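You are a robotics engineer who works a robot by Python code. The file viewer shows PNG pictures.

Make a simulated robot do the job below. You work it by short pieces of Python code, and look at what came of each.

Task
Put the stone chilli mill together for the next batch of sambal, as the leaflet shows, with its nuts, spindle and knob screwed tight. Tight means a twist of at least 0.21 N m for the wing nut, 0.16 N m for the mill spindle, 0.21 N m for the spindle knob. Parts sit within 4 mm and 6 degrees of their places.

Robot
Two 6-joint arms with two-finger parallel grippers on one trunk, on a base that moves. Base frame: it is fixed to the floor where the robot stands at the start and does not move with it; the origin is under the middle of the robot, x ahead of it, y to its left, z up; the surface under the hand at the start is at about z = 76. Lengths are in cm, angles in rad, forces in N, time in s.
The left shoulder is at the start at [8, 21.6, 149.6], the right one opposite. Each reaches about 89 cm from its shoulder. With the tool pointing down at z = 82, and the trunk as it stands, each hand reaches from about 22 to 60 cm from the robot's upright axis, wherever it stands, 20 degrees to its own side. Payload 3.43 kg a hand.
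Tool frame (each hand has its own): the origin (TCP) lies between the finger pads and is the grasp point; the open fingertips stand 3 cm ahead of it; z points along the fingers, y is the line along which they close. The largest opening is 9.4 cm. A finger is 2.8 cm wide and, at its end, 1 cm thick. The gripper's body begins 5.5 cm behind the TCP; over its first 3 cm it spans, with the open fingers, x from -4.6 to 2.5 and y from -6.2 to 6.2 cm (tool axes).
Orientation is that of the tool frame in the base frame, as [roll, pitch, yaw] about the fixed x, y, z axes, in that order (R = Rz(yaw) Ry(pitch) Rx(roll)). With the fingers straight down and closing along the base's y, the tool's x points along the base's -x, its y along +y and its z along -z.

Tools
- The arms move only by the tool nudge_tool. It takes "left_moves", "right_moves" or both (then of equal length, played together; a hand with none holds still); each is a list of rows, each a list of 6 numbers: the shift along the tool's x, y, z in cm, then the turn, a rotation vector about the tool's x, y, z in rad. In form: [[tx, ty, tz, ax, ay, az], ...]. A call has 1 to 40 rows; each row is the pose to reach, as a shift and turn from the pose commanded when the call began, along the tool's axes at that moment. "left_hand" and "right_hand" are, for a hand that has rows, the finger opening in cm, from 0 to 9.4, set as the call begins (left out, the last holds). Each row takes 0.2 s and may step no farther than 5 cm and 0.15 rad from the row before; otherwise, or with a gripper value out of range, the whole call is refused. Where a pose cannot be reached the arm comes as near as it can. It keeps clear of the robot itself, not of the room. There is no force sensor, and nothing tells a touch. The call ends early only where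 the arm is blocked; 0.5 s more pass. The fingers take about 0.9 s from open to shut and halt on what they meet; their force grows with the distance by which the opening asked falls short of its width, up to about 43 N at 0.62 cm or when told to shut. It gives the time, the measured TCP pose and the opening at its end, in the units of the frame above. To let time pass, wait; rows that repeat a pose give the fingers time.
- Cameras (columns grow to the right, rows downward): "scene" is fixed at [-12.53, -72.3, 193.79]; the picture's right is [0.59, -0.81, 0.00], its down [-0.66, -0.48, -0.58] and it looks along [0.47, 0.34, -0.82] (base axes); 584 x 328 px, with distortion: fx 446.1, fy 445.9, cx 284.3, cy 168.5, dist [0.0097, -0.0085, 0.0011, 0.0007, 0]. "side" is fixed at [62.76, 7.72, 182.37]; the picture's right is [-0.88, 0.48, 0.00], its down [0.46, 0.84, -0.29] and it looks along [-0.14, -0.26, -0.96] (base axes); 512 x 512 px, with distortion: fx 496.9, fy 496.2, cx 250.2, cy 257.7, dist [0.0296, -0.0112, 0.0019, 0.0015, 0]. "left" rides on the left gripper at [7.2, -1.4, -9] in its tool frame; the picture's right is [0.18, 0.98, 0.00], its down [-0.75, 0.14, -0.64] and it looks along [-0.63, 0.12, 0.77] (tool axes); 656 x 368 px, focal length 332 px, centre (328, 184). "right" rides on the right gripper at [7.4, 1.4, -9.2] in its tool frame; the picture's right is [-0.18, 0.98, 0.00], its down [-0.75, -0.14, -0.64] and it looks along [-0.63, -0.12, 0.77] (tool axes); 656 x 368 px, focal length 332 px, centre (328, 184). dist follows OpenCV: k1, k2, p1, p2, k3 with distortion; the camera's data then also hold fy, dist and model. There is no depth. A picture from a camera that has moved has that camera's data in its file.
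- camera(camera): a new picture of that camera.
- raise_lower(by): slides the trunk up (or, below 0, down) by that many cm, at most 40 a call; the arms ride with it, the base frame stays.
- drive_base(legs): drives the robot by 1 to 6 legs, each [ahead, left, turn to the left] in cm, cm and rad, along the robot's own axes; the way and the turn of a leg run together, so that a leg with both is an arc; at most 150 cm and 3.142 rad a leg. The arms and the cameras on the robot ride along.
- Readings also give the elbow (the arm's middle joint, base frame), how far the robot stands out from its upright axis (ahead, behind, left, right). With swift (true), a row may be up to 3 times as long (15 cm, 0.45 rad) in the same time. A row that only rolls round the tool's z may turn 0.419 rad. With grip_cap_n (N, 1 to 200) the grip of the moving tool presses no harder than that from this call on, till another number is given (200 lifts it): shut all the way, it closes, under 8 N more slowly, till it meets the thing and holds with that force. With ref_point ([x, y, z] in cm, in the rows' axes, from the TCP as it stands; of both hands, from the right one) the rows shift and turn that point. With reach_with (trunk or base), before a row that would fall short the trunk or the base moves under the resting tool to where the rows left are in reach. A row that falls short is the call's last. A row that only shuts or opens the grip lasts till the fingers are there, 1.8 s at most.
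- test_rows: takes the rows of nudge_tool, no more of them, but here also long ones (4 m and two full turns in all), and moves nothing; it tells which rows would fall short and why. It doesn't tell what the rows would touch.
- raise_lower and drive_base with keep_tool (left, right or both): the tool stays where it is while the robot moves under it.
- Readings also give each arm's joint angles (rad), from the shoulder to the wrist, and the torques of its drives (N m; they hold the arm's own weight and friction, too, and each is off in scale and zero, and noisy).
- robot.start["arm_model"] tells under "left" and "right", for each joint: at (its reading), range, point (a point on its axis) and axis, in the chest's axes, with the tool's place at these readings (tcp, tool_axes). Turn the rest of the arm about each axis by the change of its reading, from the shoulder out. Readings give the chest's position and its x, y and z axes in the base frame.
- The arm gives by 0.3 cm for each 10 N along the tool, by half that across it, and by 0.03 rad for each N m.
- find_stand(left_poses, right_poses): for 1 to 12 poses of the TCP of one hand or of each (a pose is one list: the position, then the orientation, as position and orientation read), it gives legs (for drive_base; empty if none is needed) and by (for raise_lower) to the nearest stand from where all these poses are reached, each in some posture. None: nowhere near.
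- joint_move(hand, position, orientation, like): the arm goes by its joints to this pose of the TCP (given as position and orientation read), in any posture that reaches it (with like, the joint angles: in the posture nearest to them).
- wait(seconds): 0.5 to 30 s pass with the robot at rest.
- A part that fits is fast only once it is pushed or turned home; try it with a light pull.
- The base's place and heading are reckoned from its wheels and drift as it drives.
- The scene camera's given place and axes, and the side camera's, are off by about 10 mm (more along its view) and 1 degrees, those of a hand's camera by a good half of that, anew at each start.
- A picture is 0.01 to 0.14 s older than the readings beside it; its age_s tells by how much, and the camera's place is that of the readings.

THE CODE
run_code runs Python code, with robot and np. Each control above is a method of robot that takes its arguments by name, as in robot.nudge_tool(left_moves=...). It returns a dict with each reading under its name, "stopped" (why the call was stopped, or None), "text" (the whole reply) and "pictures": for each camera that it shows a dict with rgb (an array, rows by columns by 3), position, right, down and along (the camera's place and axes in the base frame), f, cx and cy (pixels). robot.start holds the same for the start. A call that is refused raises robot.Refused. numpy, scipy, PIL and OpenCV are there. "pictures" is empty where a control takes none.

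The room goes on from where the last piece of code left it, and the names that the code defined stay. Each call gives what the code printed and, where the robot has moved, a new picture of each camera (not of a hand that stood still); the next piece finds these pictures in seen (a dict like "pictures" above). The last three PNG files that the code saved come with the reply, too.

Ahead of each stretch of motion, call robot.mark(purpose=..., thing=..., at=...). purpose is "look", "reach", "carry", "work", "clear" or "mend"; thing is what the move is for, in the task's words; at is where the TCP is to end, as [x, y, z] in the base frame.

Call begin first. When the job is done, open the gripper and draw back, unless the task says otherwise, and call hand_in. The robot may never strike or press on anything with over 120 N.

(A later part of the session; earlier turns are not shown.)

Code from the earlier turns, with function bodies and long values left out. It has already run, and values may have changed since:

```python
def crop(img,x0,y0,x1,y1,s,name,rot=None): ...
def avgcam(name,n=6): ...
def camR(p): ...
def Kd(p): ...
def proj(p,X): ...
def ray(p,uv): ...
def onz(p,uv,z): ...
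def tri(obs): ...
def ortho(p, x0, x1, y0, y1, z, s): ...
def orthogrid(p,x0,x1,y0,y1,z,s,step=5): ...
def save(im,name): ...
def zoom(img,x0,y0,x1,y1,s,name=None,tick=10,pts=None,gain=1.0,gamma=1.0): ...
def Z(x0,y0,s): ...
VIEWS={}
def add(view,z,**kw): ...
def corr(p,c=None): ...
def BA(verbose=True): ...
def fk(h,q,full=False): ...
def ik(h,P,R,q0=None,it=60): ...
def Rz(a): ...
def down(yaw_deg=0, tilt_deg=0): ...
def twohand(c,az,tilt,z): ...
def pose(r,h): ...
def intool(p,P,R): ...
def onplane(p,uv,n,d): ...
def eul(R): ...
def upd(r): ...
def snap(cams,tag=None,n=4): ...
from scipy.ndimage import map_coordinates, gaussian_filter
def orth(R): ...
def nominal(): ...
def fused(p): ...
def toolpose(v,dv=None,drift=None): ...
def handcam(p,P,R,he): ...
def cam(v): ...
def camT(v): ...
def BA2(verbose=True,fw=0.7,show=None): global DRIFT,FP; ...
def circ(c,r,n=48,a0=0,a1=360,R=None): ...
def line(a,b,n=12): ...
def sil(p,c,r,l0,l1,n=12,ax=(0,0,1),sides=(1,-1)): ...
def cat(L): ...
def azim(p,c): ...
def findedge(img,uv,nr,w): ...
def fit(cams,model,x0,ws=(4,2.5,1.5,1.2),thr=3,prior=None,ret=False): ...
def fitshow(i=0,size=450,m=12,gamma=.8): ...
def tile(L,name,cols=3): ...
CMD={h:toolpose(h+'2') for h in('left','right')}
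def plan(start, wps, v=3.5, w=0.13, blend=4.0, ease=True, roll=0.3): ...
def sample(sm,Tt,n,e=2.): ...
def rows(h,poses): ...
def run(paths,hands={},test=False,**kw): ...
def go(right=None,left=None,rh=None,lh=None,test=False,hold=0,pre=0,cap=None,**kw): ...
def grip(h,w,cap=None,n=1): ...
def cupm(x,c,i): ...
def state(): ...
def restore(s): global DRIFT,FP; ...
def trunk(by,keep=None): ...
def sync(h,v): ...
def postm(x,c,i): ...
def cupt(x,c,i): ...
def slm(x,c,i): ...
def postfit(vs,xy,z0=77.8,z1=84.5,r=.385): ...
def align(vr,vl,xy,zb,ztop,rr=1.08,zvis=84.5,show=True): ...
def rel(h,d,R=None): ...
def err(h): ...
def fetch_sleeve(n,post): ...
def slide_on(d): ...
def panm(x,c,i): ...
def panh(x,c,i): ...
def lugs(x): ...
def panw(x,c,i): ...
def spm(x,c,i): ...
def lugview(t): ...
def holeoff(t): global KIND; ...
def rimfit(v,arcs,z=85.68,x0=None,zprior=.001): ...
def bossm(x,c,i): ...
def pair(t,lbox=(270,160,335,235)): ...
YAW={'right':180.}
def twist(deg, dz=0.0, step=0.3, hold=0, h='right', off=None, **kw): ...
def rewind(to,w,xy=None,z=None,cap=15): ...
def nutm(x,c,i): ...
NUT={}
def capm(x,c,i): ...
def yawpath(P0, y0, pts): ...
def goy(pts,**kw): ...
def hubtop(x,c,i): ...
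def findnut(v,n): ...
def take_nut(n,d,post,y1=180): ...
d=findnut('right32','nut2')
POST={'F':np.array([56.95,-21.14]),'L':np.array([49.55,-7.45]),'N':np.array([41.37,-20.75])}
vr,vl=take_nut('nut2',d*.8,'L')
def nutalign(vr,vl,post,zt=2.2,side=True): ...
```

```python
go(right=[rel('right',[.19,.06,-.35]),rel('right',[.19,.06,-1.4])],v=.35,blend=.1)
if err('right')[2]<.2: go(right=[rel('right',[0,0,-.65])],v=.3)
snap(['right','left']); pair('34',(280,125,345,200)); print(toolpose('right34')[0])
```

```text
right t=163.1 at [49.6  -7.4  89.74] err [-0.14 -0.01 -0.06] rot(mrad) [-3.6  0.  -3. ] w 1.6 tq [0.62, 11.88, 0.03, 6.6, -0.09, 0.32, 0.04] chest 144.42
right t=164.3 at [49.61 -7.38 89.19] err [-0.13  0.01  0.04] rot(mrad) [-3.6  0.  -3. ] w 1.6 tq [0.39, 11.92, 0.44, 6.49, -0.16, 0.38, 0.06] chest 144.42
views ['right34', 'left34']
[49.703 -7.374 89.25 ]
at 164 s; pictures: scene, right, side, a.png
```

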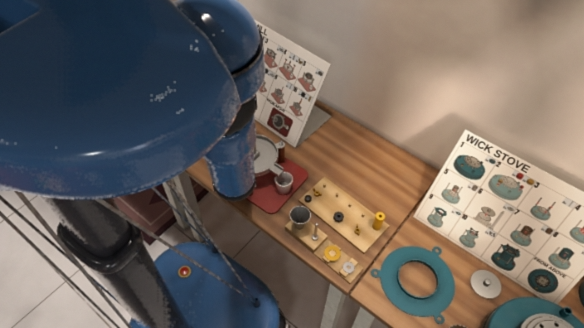

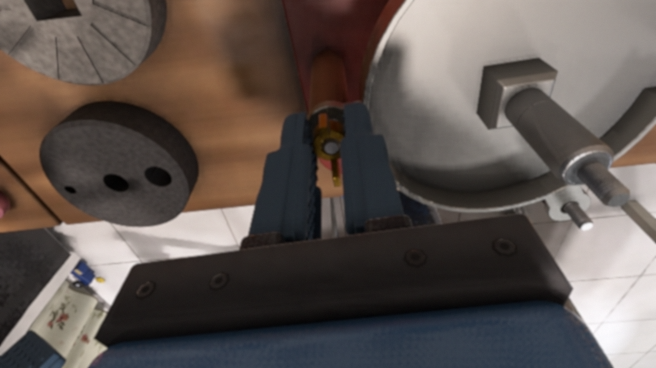

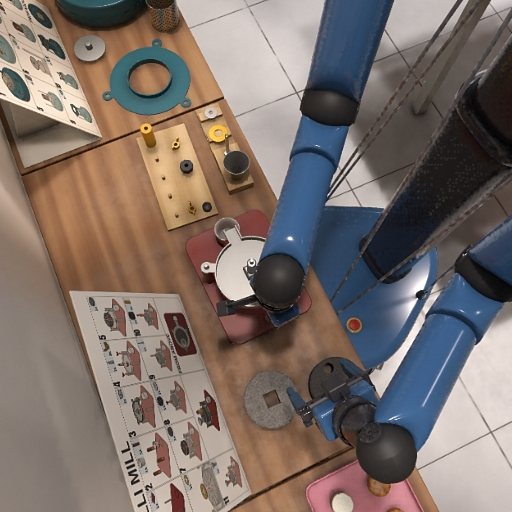

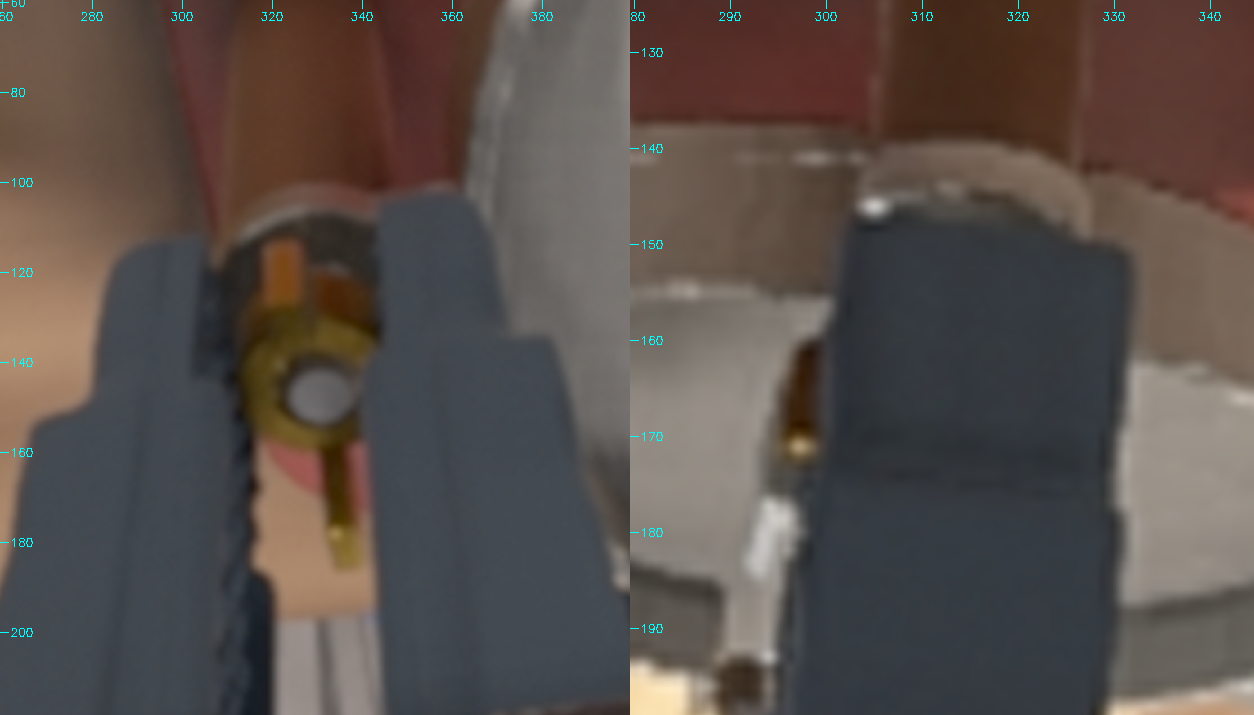

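```python
robot.mark(purpose='work',thing='wing nut',at=[49.55,-7.45,88.9])
OFF=[-.1,0,0]
r=twist(-150,-.28,off=OFF,step=.33)
r=twist(-150,-.05,off=OFF,step=.33)
snap(['right','left']); pair('35',(280,125,345,200)); print(toolpose('right35')[0],CMD['right'][0])
```

```text
right t=166.5 at [49.38 -7.5  89.01] err [-0.173 -0.06   0.14 ] rot(mrad) [-6.   1.2 -4. ] w 1.6 tq [-1.09, 12.72, 0.37, 6.0, 0.18, 1.03, 0.07] chest 144.27
   yaw 30 j7 0.272
right t=168.7 at [49.64 -7.36 89.07] err [-0.05  -0.057  0.25 ] rot(mrad) [-1.3  3.7 -5.2] w 1.6 tq [0.33, 11.01, -0.18, 5.0, 0.04, 0.75, 0.12] chest 144.27
   yaw -120 j7 2.889
views ['right35', 'left35']
[49.657 -7.347 89.05 ] [49.69  -7.303 88.82 ]
at 169 s; pictures: scene, right, side, a.png
```

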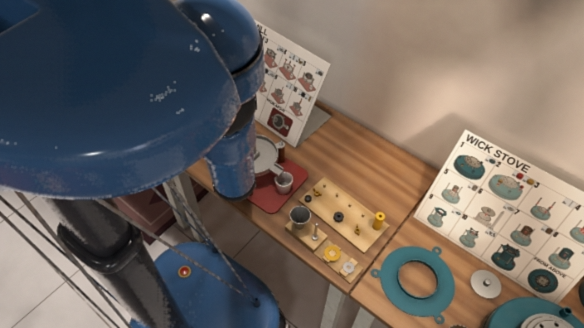

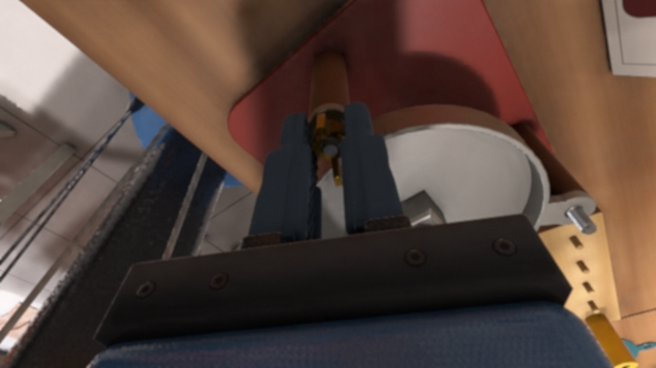

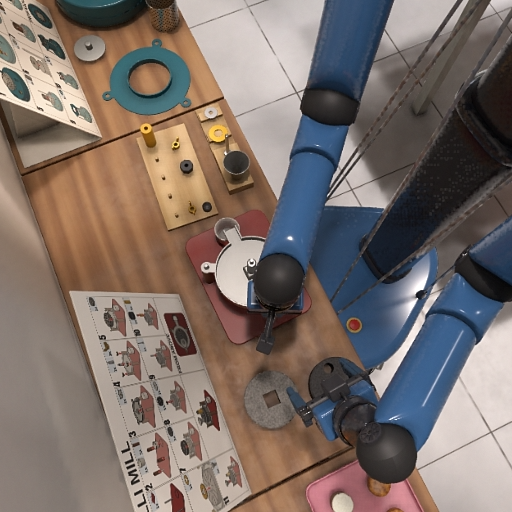

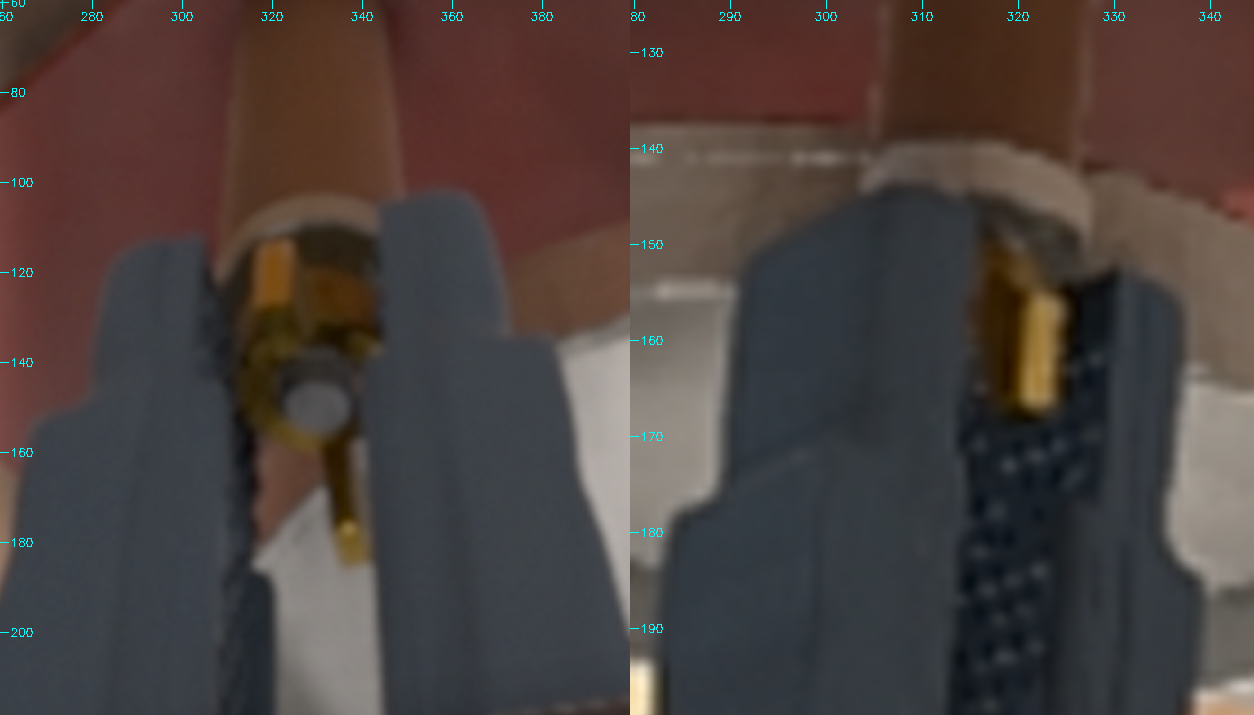

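```python
rewind(214,4.0,xy=[49.62,-7.42],z=89.1,cap=12)
snap(['right','left']); pair('36',(280,125,345,200))
for k in range(5):
    r=twist(-67,-.02,step=.3)
    if r['right_joint torques'][6]>.19 or r['right_gripper_width']>1.85: break
snap(['right','left'])
save(np.hstack([zoom(VIEWS['right'+t]['rgb'],260,60,400,220,4.5,None,gamma=.7,tick=20) for t in('36','37')]),'a.png')
```

```text
right t=169.4 at [49.61 -7.27 88.78] err [-0.08   0.033 -0.04 ] rot(mrad) [-3.5  3.9  1.8] w 4.01 tq [-0.12, 11.17, 0.24, 6.39, -0.01, 0.15, -0.02] chest 144.39
right t=173.2 at [49.51 -7.47 89.07] err [-0.11 -0.05 -0.03] rot(mrad) [-1.5  5.   0.6] w 4.01 tq [0.54, 11.96, 0.22, 6.03, -0.08, 0.2, 0.08] chest 144.32
right t=175.5 at [49.54 -7.47 89.09] err [-0.08 -0.05 -0.01] rot(mrad) [ 0.2 -1.1  1.6] w 1.55 tq [0.1, 12.03, 0.32, 6.03, -0.04, 0.1, 0.09] chest 144.32
views ['right36', 'left36']
right t=176.9 at [49.58 -7.56 89.12] err [-0.04 -0.14  0.04] rot(mrad) [ 1.9 -0.  -1. ] w 1.55 tq [-1.54, 11.95, 0.19, 5.6, 0.29, 0.08, 0.03] chest 144.27
   yaw 147 j7 -1.775
right t=178.3 at [49.53 -7.58 89.09] err [-0.09 -0.16  0.03] rot(mrad) [-7.6  3.  -1.7] w 1.55 tq [-1.5, 13.16, 0.06, 6.07, 0.29, 0.74, 0.05] chest 144.27
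   yaw 80 j7 -0.604
right t=179.8 at [49.57 -7.48 89.11] err [-0.05 -0.06  0.07] rot(mrad) [-6.6  3.6  1.7] w 1.55 tq [0.47, 13.52, 0.24, 7.56, -0.19, 1.02, 0.08] chest 144.39
   yaw 13 j7 0.564
right t=181.2 at [49.59 -7.45 89.09] err [-0.03 -0.03  0.07] rot(mrad) [2.3 3.6 1.9] w 1.55 tq [0.48, 11.79, 0.43, 6.19, -0.1, 0.68, 0.07] chest 144.39
   yaw -54 j7 1.731
right t=182.5 at [49.57 -7.31 89.11] err [-0.05  0.11  0.11] rot(mrad) [-2.   0.5 -0.7] w 1.55 tq [0.6, 12.02, 0.23, 6.22, -0.11, 0.4, 0.09] chest 144.39
   yaw -121 j7 2.902
views ['right37', 'left37']
at 182 s; pictures: scene, side, a.png
```

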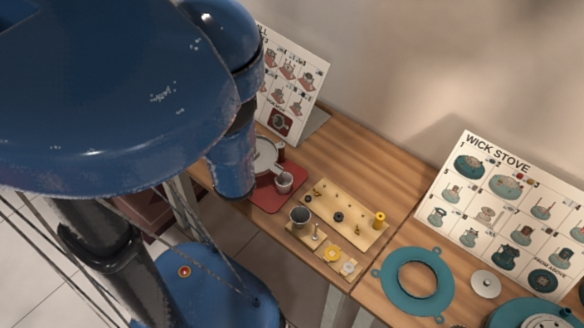

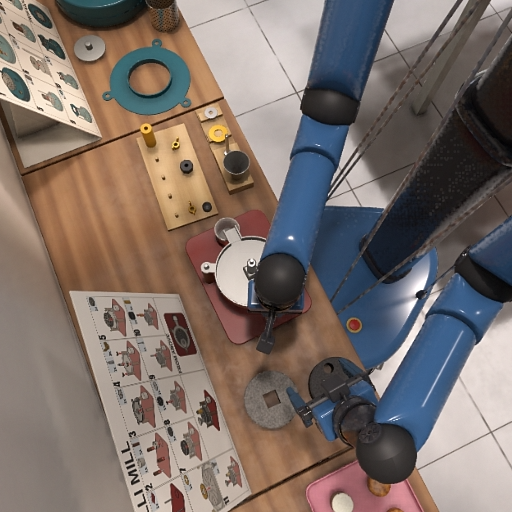

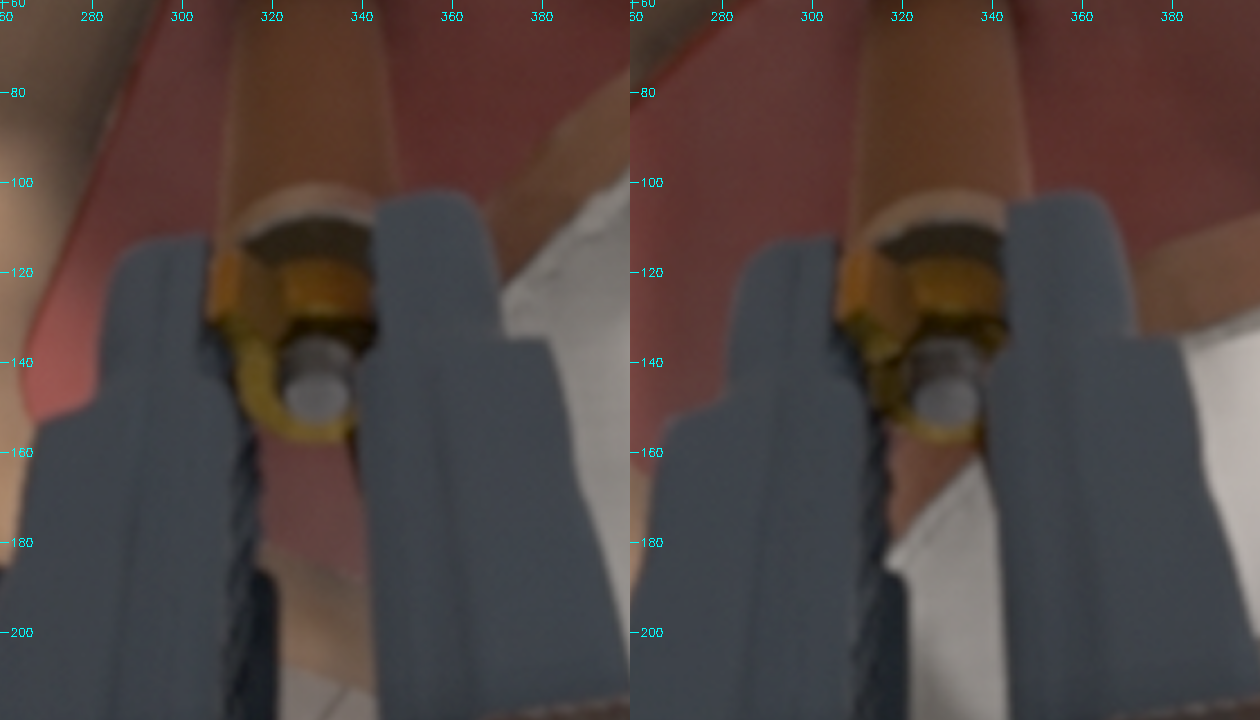

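```python
def wingang(v,z=None,show=None):
    # wing direction relative to the tool from the yellow pixels of the near wing
    p=VIEWS[v]; im=p['rgb'].astype(float); c=camT(v); best=[]
    yel=(im[...,0]-im[...,2])/(im.sum(-1)+30)
    for a in np.arange(-60,61,2):
        pts=np.array([[r*np.cos(np.radians(a)),r*np.sin(np.radians(a)),zz] for r,zz in((1.2,1.25),(1.4,1.25),(1.6,1.3),(1.6,1.7),(1.6,2.1))]); uv=proj(c,pts)
        best.append(map_coordinates(yel,[uv[:,1],uv[:,0]],order=1).mean())
    return -np.arange(-60,61,2)[int(np.argmax(gaussian_filter(np.array(best),1.5)))]
print([wingang('right'+t) for t in('33','34','35','36','37')])
rewind(100,4.0,xy=[49.60,-7.47],z=89.0,cap=12)
for k in range(3):
    r=twist(-74,-.02,step=.33)
    if r['right_joint torques'][6]>.19 or r['right_gripper_width']>1.85: break
snap(['right','left']); pair('38',(280,125,345,200)); print(wingang('right38'))
```

```text
[np.int64(-2), np.int64(0), np.int64(4), np.int64(18), np.int64(18)]
right t=183.2 at [49.6  -7.29 89.13] err [-0.02  0.13  0.13] rot(mrad) [-2.   0.5 -0.7] w 4.04 tq [0.53, 12.0, 0.14, 6.29, -0.09, 0.24, -0.01] chest 144.39
right t=186.0 at [49.47 -7.41 89.12] err [-0.13  0.06  0.12] rot(mrad) [0.9 0.8 0.3] w 4.04 tq [0.44, 12.33, 0.28, 6.09, -0.05, 0.11, 0.01] chest 144.39
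right t=188.7 at [49.51 -7.42 89.1 ] err [-0.09  0.05  0.1 ] rot(mrad) [-1.3  1.4  2.3] w 1.53 tq [0.39, 12.45, 0.47, 7.28, -0.17, 0.19, 0.16] chest 144.39
right t=190.3 at [49.48 -7.37 89.09] err [-0.12  0.1   0.11] rot(mrad) [-5.   2.  -2.2] w 1.52 tq [2.29, 14.03, 0.16, 8.05, -0.48, 0.22, 0.07] chest 144.38
   yaw 26 j7 0.34
right t=191.6 at [49.49 -7.36 89.07] err [-0.11  0.11  0.11] rot(mrad) [ 1.9  0.9 -3.8] w 1.52 tq [1.02, 12.8, 0.31, 7.39, -0.23, 0.45, 0.07] chest 144.38
   yaw -48 j7 1.63
right t=192.9 at [49.56 -7.5  88.95] err [-0.04 -0.03  0.01] rot(mrad) [ 3.1 -2.6  4.7] w 1.52 tq [0.15, 13.24, 0.06, 7.01, -0.12, 0.25, 0.11] chest 144.38
   yaw -122 j7 2.916
views ['right38', 'left38']
-20
at 193 s; pictures: scene, side, a.png
```

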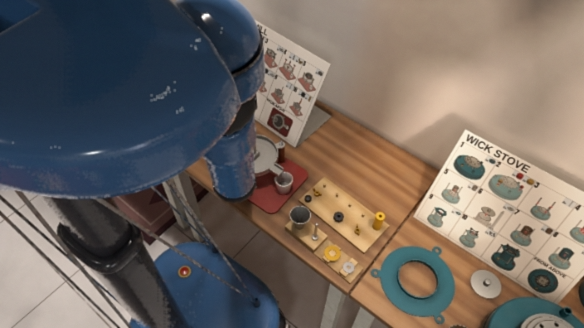

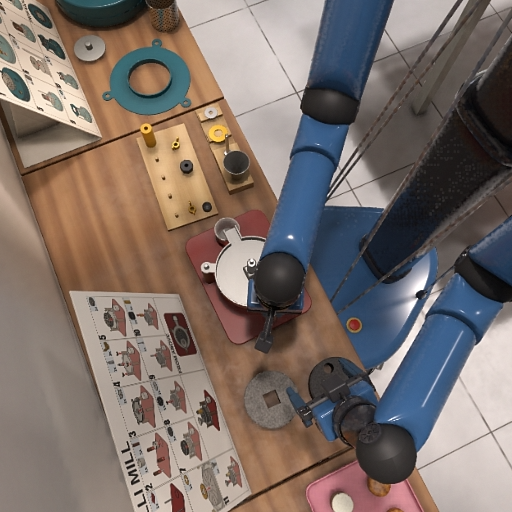

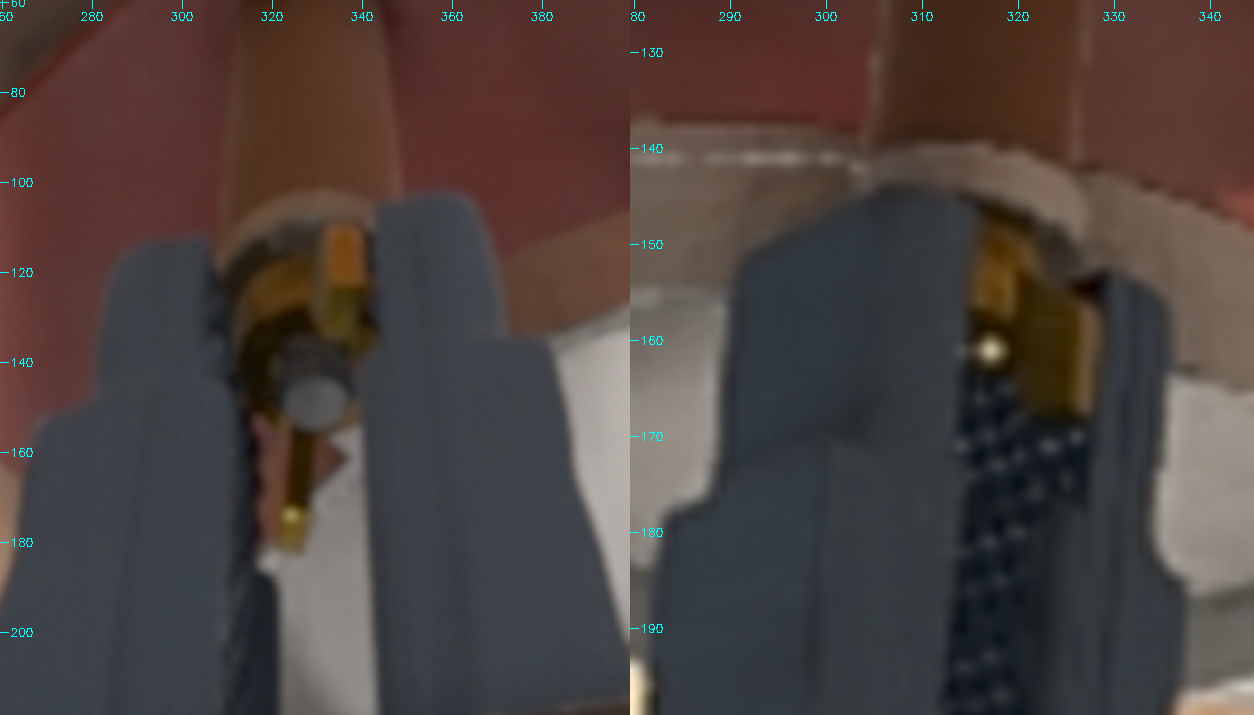

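```python
def wing_now():
    p=robot.camera(camera='right')['pictures']['right']; p['cam']='right'; VIEWS['_w']=p; a=int(wingang('_w')); del VIEWS['_w']; return a
rewind(214,4.0,xy=[49.60,-7.47],z=88.95,cap=12)
a0=wing_now(); print('wing',a0)
for k,dg in enumerate((140,65,65,65)):
    r=twist(-dg,-.02,step=.33); a=wing_now(); print('   wing',a)
    if r['right_joint torques'][6]>.21 or r['right_gripper_width']>1.75 or a>a0+8: break
snap(['right','left']); pair('39',(280,125,345,200))
```

```text
right t=194.0 at [49.61 -7.41 89.14] err [0.01 0.06 0.2 ] rot(mrad) [ 3.1 -2.6  4.7] w 4.04 tq [0.23, 11.14, -0.02, 6.22, -0.06, 0.06, 0.03] chest 144.41
right t=197.6 at [49.63 -7.41 89.1 ] err [0.03 0.06 0.15] rot(mrad) [-6.8 -3.4  2.6] w 4.04 tq [0.82, 11.79, 0.43, 6.3, -0.05, 0.06, 0.09] chest 144.41
right t=200.4 at [49.63 -7.36 89.  ] err [0.03 0.11 0.05] rot(mrad) [-6.3 -0.6  2.6] w 1.63 tq [0.42, 12.7, 0.23, 7.48, -0.14, 0.2, 0.03] chest 144.41
wing 4
right t=202.7 at [49.63 -7.62 89.02] err [ 0.03 -0.15  0.09] rot(mrad) [-0.9  4.   2. ] w 1.54 tq [-0.47, 13.53, 0.38, 7.24, 0.26, 0.56, -0.03] chest 144.41
   yaw 74 j7 -0.504
   wing 14
views ['right39', 'left39']
at 203 s; pictures: scene, right, side, a.png
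```

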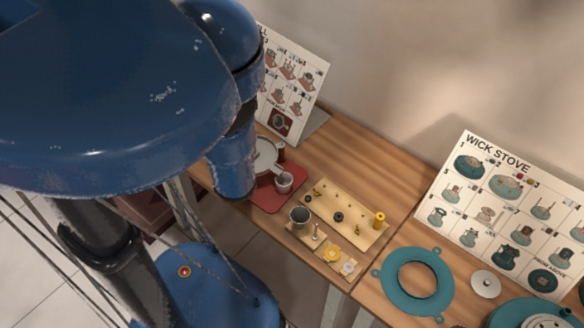

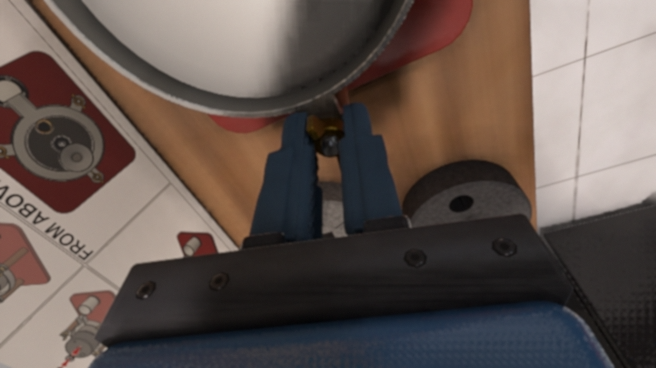

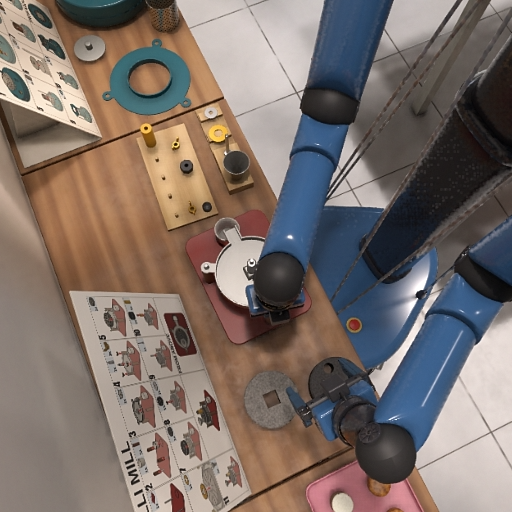

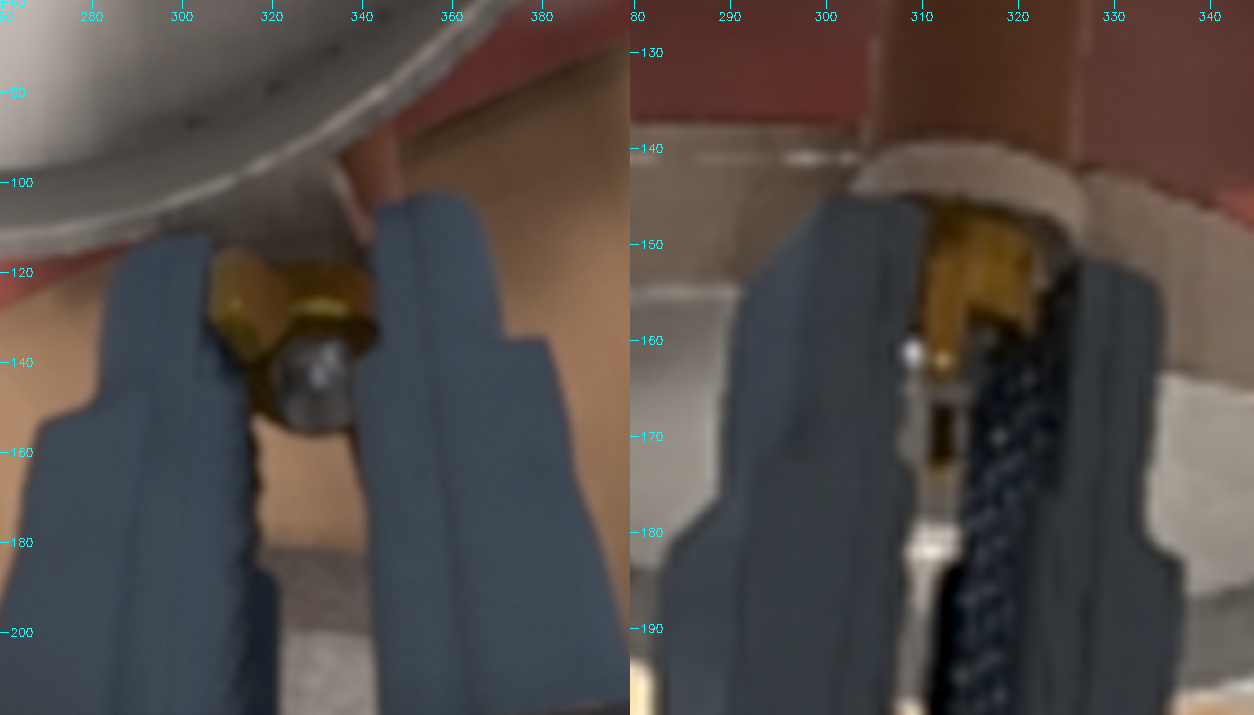

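```python
for k in range(4):
    r=twist(-49,-.015,step=.3); a=wing_now(); print('   wing',a)
    if r['right_joint torques'][6]>.19 or r['right_gripper_width']>1.72: break
snap(['right','left']); pair('40',(280,125,345,200))
```

```text
right t=204.1 at [49.53 -7.53 88.9 ] err [-0.07  -0.06  -0.015] rot(mrad) [-4.9  2.1 -3.7] w 1.54 tq [-0.2, 14.55, 0.36, 7.49, -0.15, 0.9, 0.05] chest 144.41
   yaw 25 j7 0.358
   wing 16
right t=205.5 at [49.44 -7.35 89.03] err [-0.16  0.12  0.13] rot(mrad) [ 1.4  7.  -5.7] w 1.53 tq [2.72, 12.87, 0.07, 7.39, -0.81, 0.21, 0.13] chest 144.31
   yaw -24 j7 1.211
   wing 18
right t=206.6 at [49.49 -7.3  89.03] err [-0.11   0.17   0.145] rot(mrad) [-1.1  3.4  2.5] w 1.54 tq [1.34, 13.47, 0.01, 6.99, -0.53, 0.16, 0.16] chest 144.32
   yaw -73 j7 2.061
   wing 18
right t=207.7 at [49.62 -7.42 88.93] err [0.02 0.05 0.06] rot(mrad) [ 1.2 -0.   1.7] w 1.55 tq [2.48, 12.4, 0.31, 6.95, -0.62, -0.23, 0.29] chest 144.29
   yaw -122 j7 2.916
   wing 18
views ['right40', 'left40']
at 208 s; pictures: scene, right, side, a.png
```

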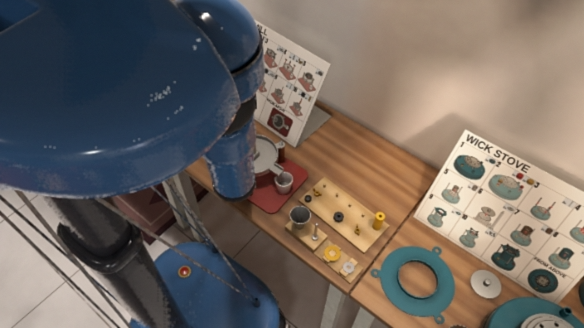

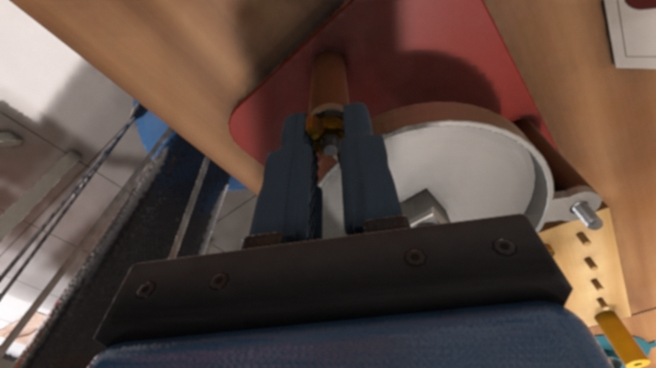

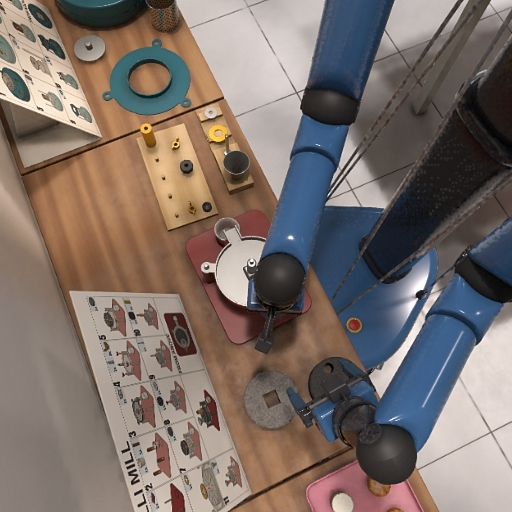

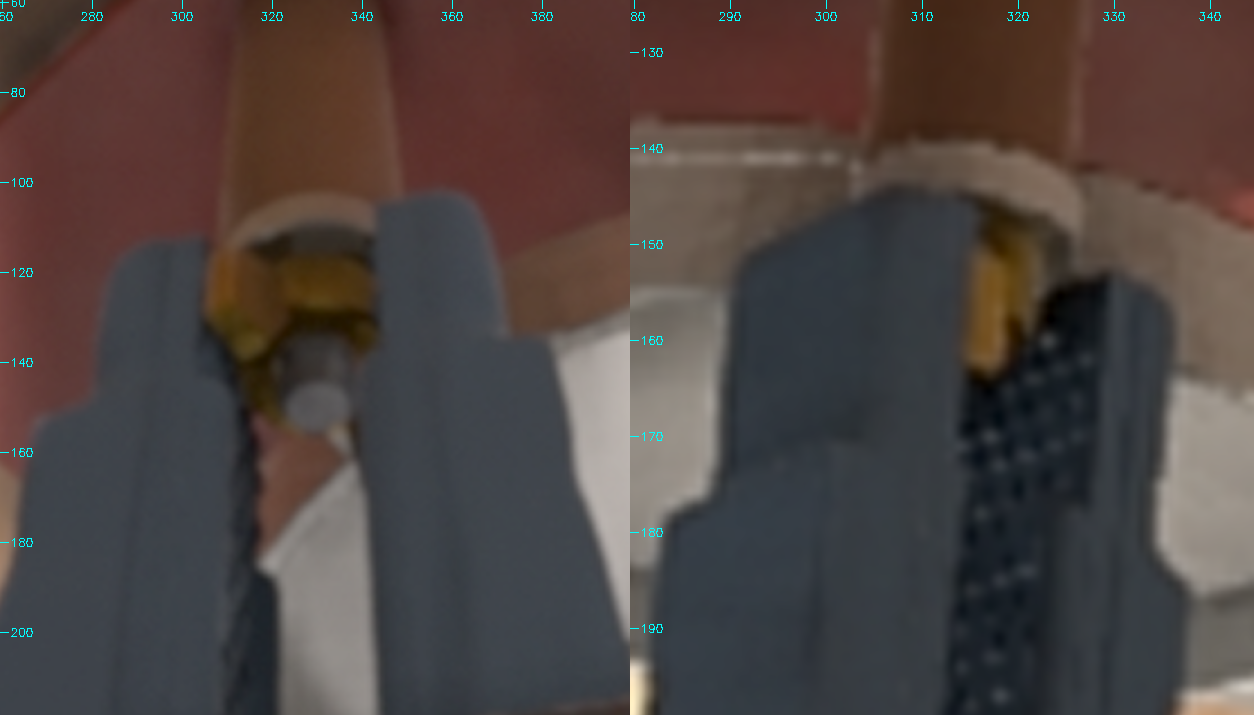

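```python
rewind(62,4.0,xy=[49.60,-7.47],z=88.92,cap=16)
print('wing',wing_now())
for k in range(5):
    r=twist(-15,0,step=.14); a=wing_now(); print('   wing',a)
    if r['right_joint torques'][6]>.35 or r['right_gripper_width']>1.8: break
snap(['right','left']); pair('41',(280,125,345,200))
```

```text
right t=209.4 at [49.59 -7.45 89.02] err [-0.01  0.02  0.15] rot(mrad) [ 1.2 -0.   1.7] w 4.05 tq [0.91, 11.26, 0.36, 6.11, -0.06, 0.26, -0.03] chest 144.3
right t=211.9 at [49.56 -7.33 88.96] err [-0.04  0.14  0.04] rot(mrad) [-1.2 -2.3  3.5] w 4.05 tq [0.79, 11.23, -0.02, 6.13, -0.02, 0.2, 0.12] chest 144.3
right t=215.4 at [49.52 -7.3  88.96] err [-0.08  0.17  0.04] rot(mrad) [-1.9  2.8  1.5] w 1.54 tq [0.46, 13.91, 0.15, 7.72, -0.21, -0.07, 0.03] chest 144.29
wing 14
right t=216.2 at [49.53 -7.31 88.97] err [-0.07  0.16  0.05] rot(mrad) [-1.9  5.3  9.3] w 1.55 tq [2.37, 14.64, 0.22, 7.74, -0.54, 0.08, 0.3] chest 144.25
   yaw 47 j7 -0.04
   wing 16
right t=216.9 at [49.53 -7.31 88.97] err [-0.07  0.16  0.05] rot(mrad) [-0.5  5.6  7.1] w 1.55 tq [1.51, 14.04, 0.19, 8.23, -0.28, 0.37, 0.3] chest 144.29
   yaw 32 j7 0.223
   wing 16
right t=217.6 at [49.53 -7.31 88.97] err [-0.07  0.16  0.05] rot(mrad) [-2.4  2.4  8.9] w 1.53 tq [2.29, 13.9, 0.19, 7.12, -0.59, 0.27, 0.39] chest 144.28
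   yaw 17 j7 0.483
   wing 16
views ['right41', 'left41']
at 218 s; pictures: scene, right, side, a.png
```

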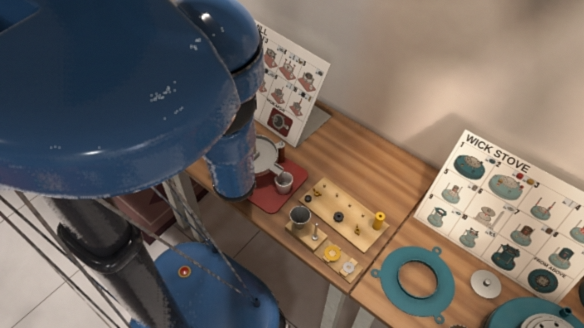

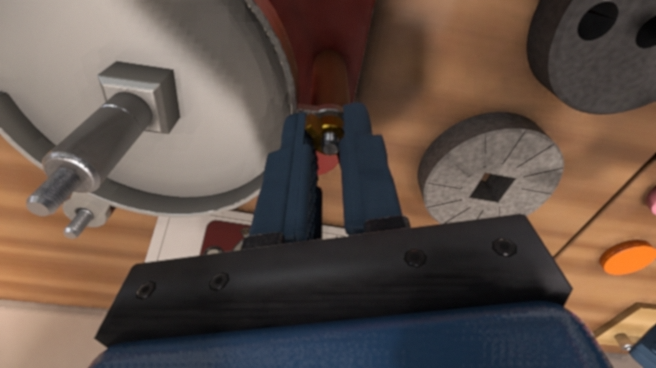

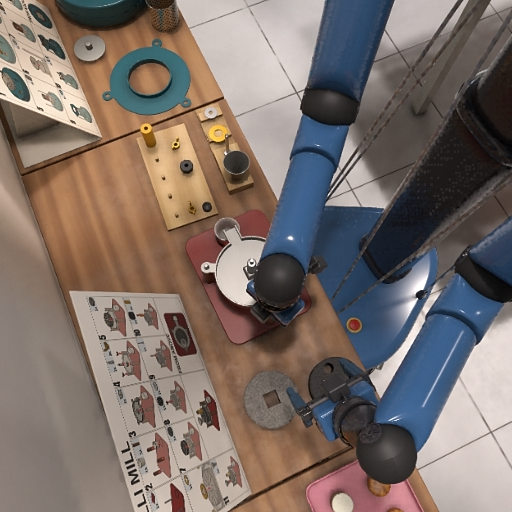

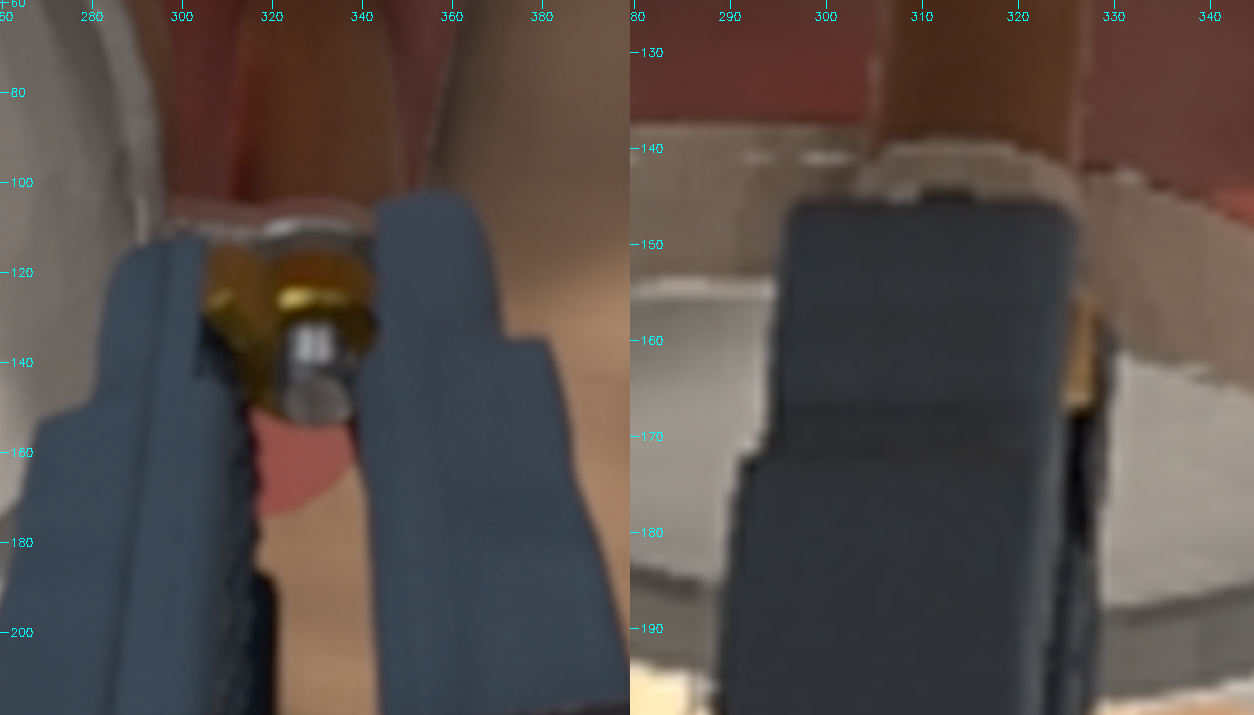

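```python
P=CMD['right'][0]; n=NUT['nut1']; y0=YAW['right']
robot.mark(purpose='clear',thing='wing nut',at=[P[0],P[1],93])
grip('right',2.4,cap=200)
robot.mark(purpose='reach',thing='wing nut',at=[n[0],n[1],80.05])
goy([([P[0],P[1],93.3],y0,2.5),([56,-15,93.3],y0+20),([n[0],n[1],92],n[2]),([n[0],n[1],84],n[2],2.2)],blend=1.5,w=.14)
vr,vl=snap(['right','left'])
d=findnut(vr,'nut1'); print(d)
c=cam(vr); P,R=toolpose(vr); foot=np.vstack([line(P+R@[-1.4,s*y,6.2]+np.r_[d,0],P+R@[1.4,s*y,6.2]+np.r_[d,0],12)[0] for s in(1,-1) for y in(1.2,2.2)])
zoom(VIEWS[vr]['rgb'],230,20,440,170,6,'a.png',gamma=.8,pts=[proj(c,foot)])
zoom(VIEWS[vl]['rgb'],280,125,345,200,10,'c.png',gamma=.8)
```

```text
right t=218.8 at [49.63 -7.48 89.02] err [ 0.03 -0.01  0.1 ] rot(mrad) [-1.2  1.7  1.9] w 2.37 tq [0.6, 11.33, 0.32, 6.13, 0.0, 0.05, 0.07] chest 144.27
right t=222.6 at [ 53.1  -37.55  83.96] err [-0.088 -0.154 -0.04 ] rot(mrad) [-2.1 -0.4 -0.6] w 2.37 tq [0.52, 6.34, 0.22, 6.43, -0.11, 0.14, 0.04] chest 144.27
views ['right42', 'left42']
nut1 [ 53.079 -37.506  77.92    0.849   0.409] n=33/34 med=0.14 tool [ 53.037 -37.569  84.031]
[0.042 0.063]
at 223 s; pictures: scene, right, side, b.png, a.png, c.png
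```

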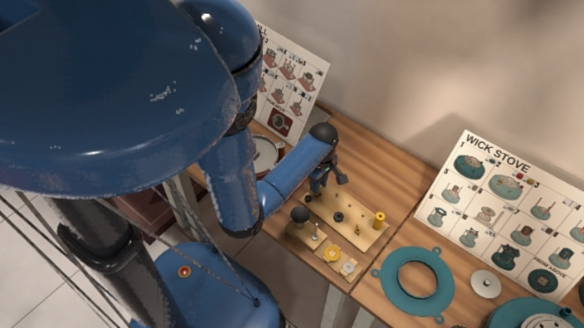

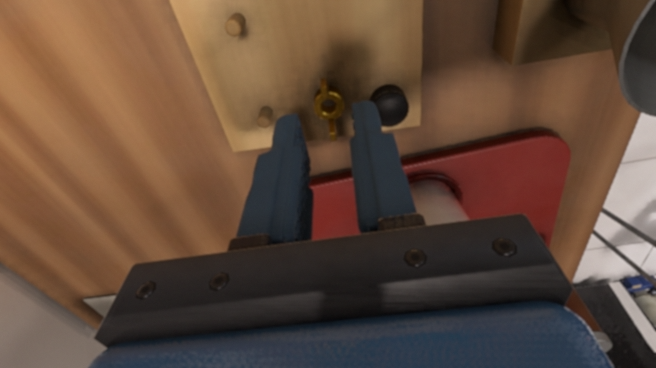

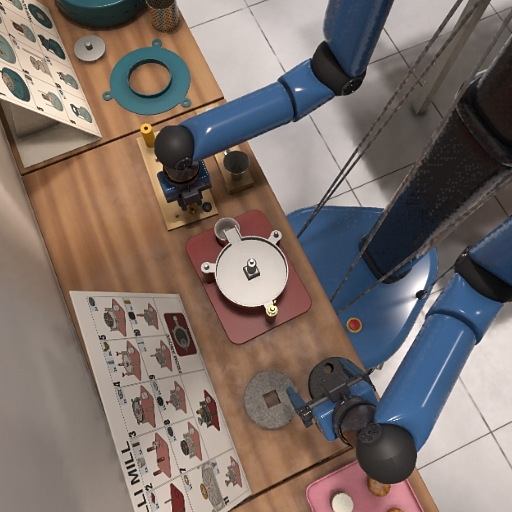

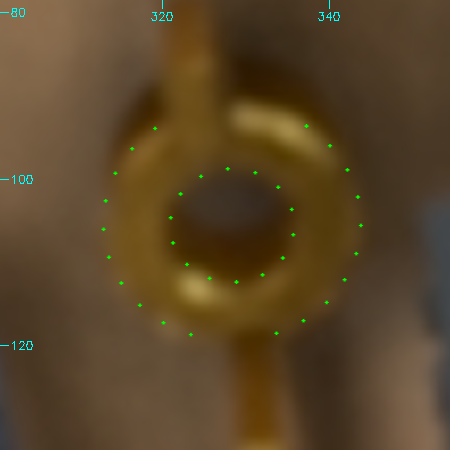

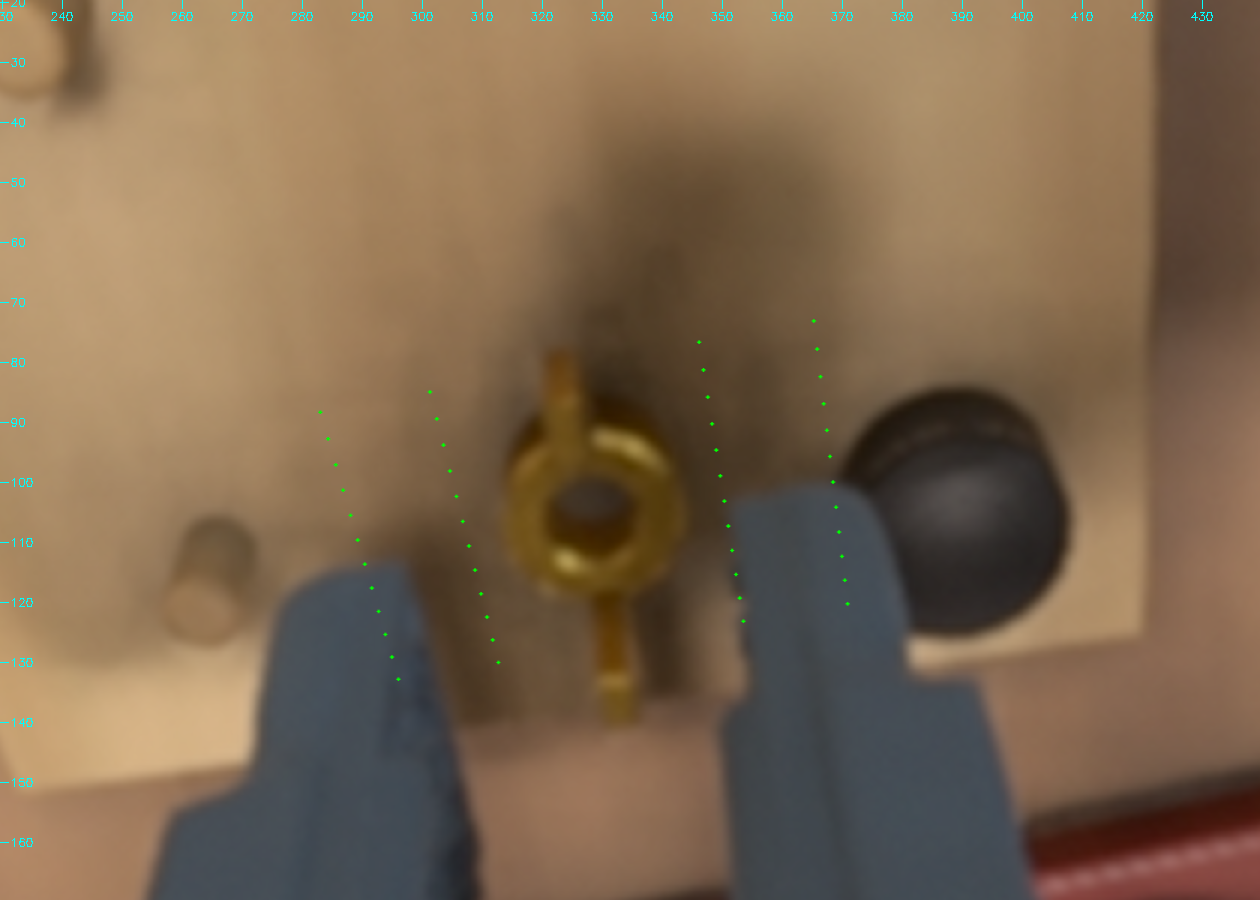

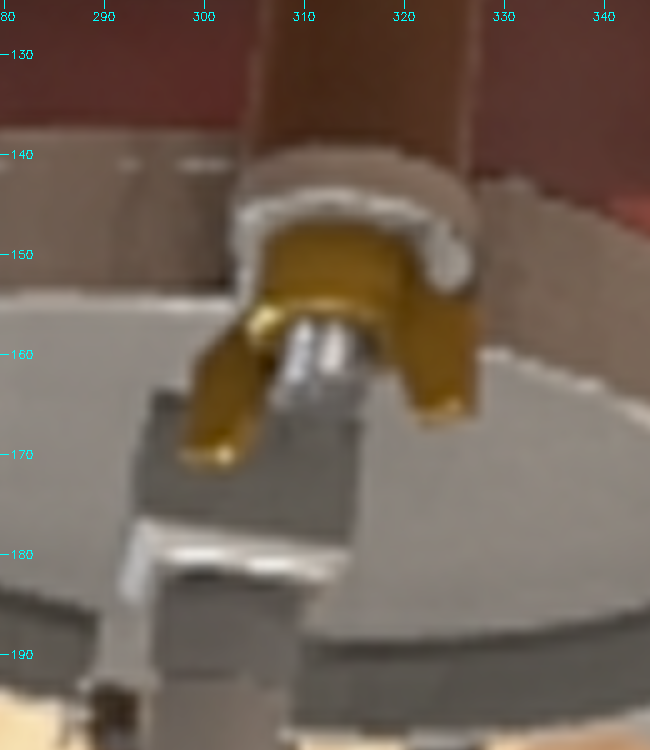

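```python
vr,vl=take_nut('nut1',d+[.12,.03],'F')
xn=nutalign(vr,vl,'F')
zoom(VIEWS[vr]['rgb'],270,50,390,180,7,'b.png',gamma=.8)
```

```text
right t=223.9 at [ 53.31 -37.21  80.01] err [-0.04   0.094 -0.01 ] rot(mrad) [-2.1 -0.4 -0.6] w 2.37 tq [0.96, 6.82, 0.02, 6.08, -0.11, 0.2, -0.01] chest 144.27
right t=225.1 at [ 53.32 -37.21  79.97] err [-0.03   0.094 -0.05 ] rot(mrad) [-2.1 -0.4 -0.6] w 1.59 tq [0.25, 7.48, 0.24, 5.84, -0.1, 0.19, 0.03] chest 144.27
right t=228.8 at [ 56.9  -21.19  91.29] err [-0.05 -0.05  0.09] rot(mrad) [-0.6  5.  -2. ] w 1.59 tq [0.39, 10.66, 0.26, 6.54, -0.08, 0.17, 0.07] chest 144.27
views ['right43', 'left43']
nut in tool [-0.004 -0.032  2.2    0.857  0.383] n=15/26 med=0.21
post (right) [ 56.867 -21.122   0.385] n=16/20 med=0.21
tool [ 56.899 -21.1    91.298] nut [ 56.877 -21.071  88.098] -> move [-0.011 -0.051]
finger (left) [56.756  1.499] n=20/20 med=0.19
post (left) [ 56.877 -21.14    0.35 ] n=16/16 med=0.11 -> move x 0.1425176058549269
at 229 s; pictures: scene, right, side, a.png, b.png
```

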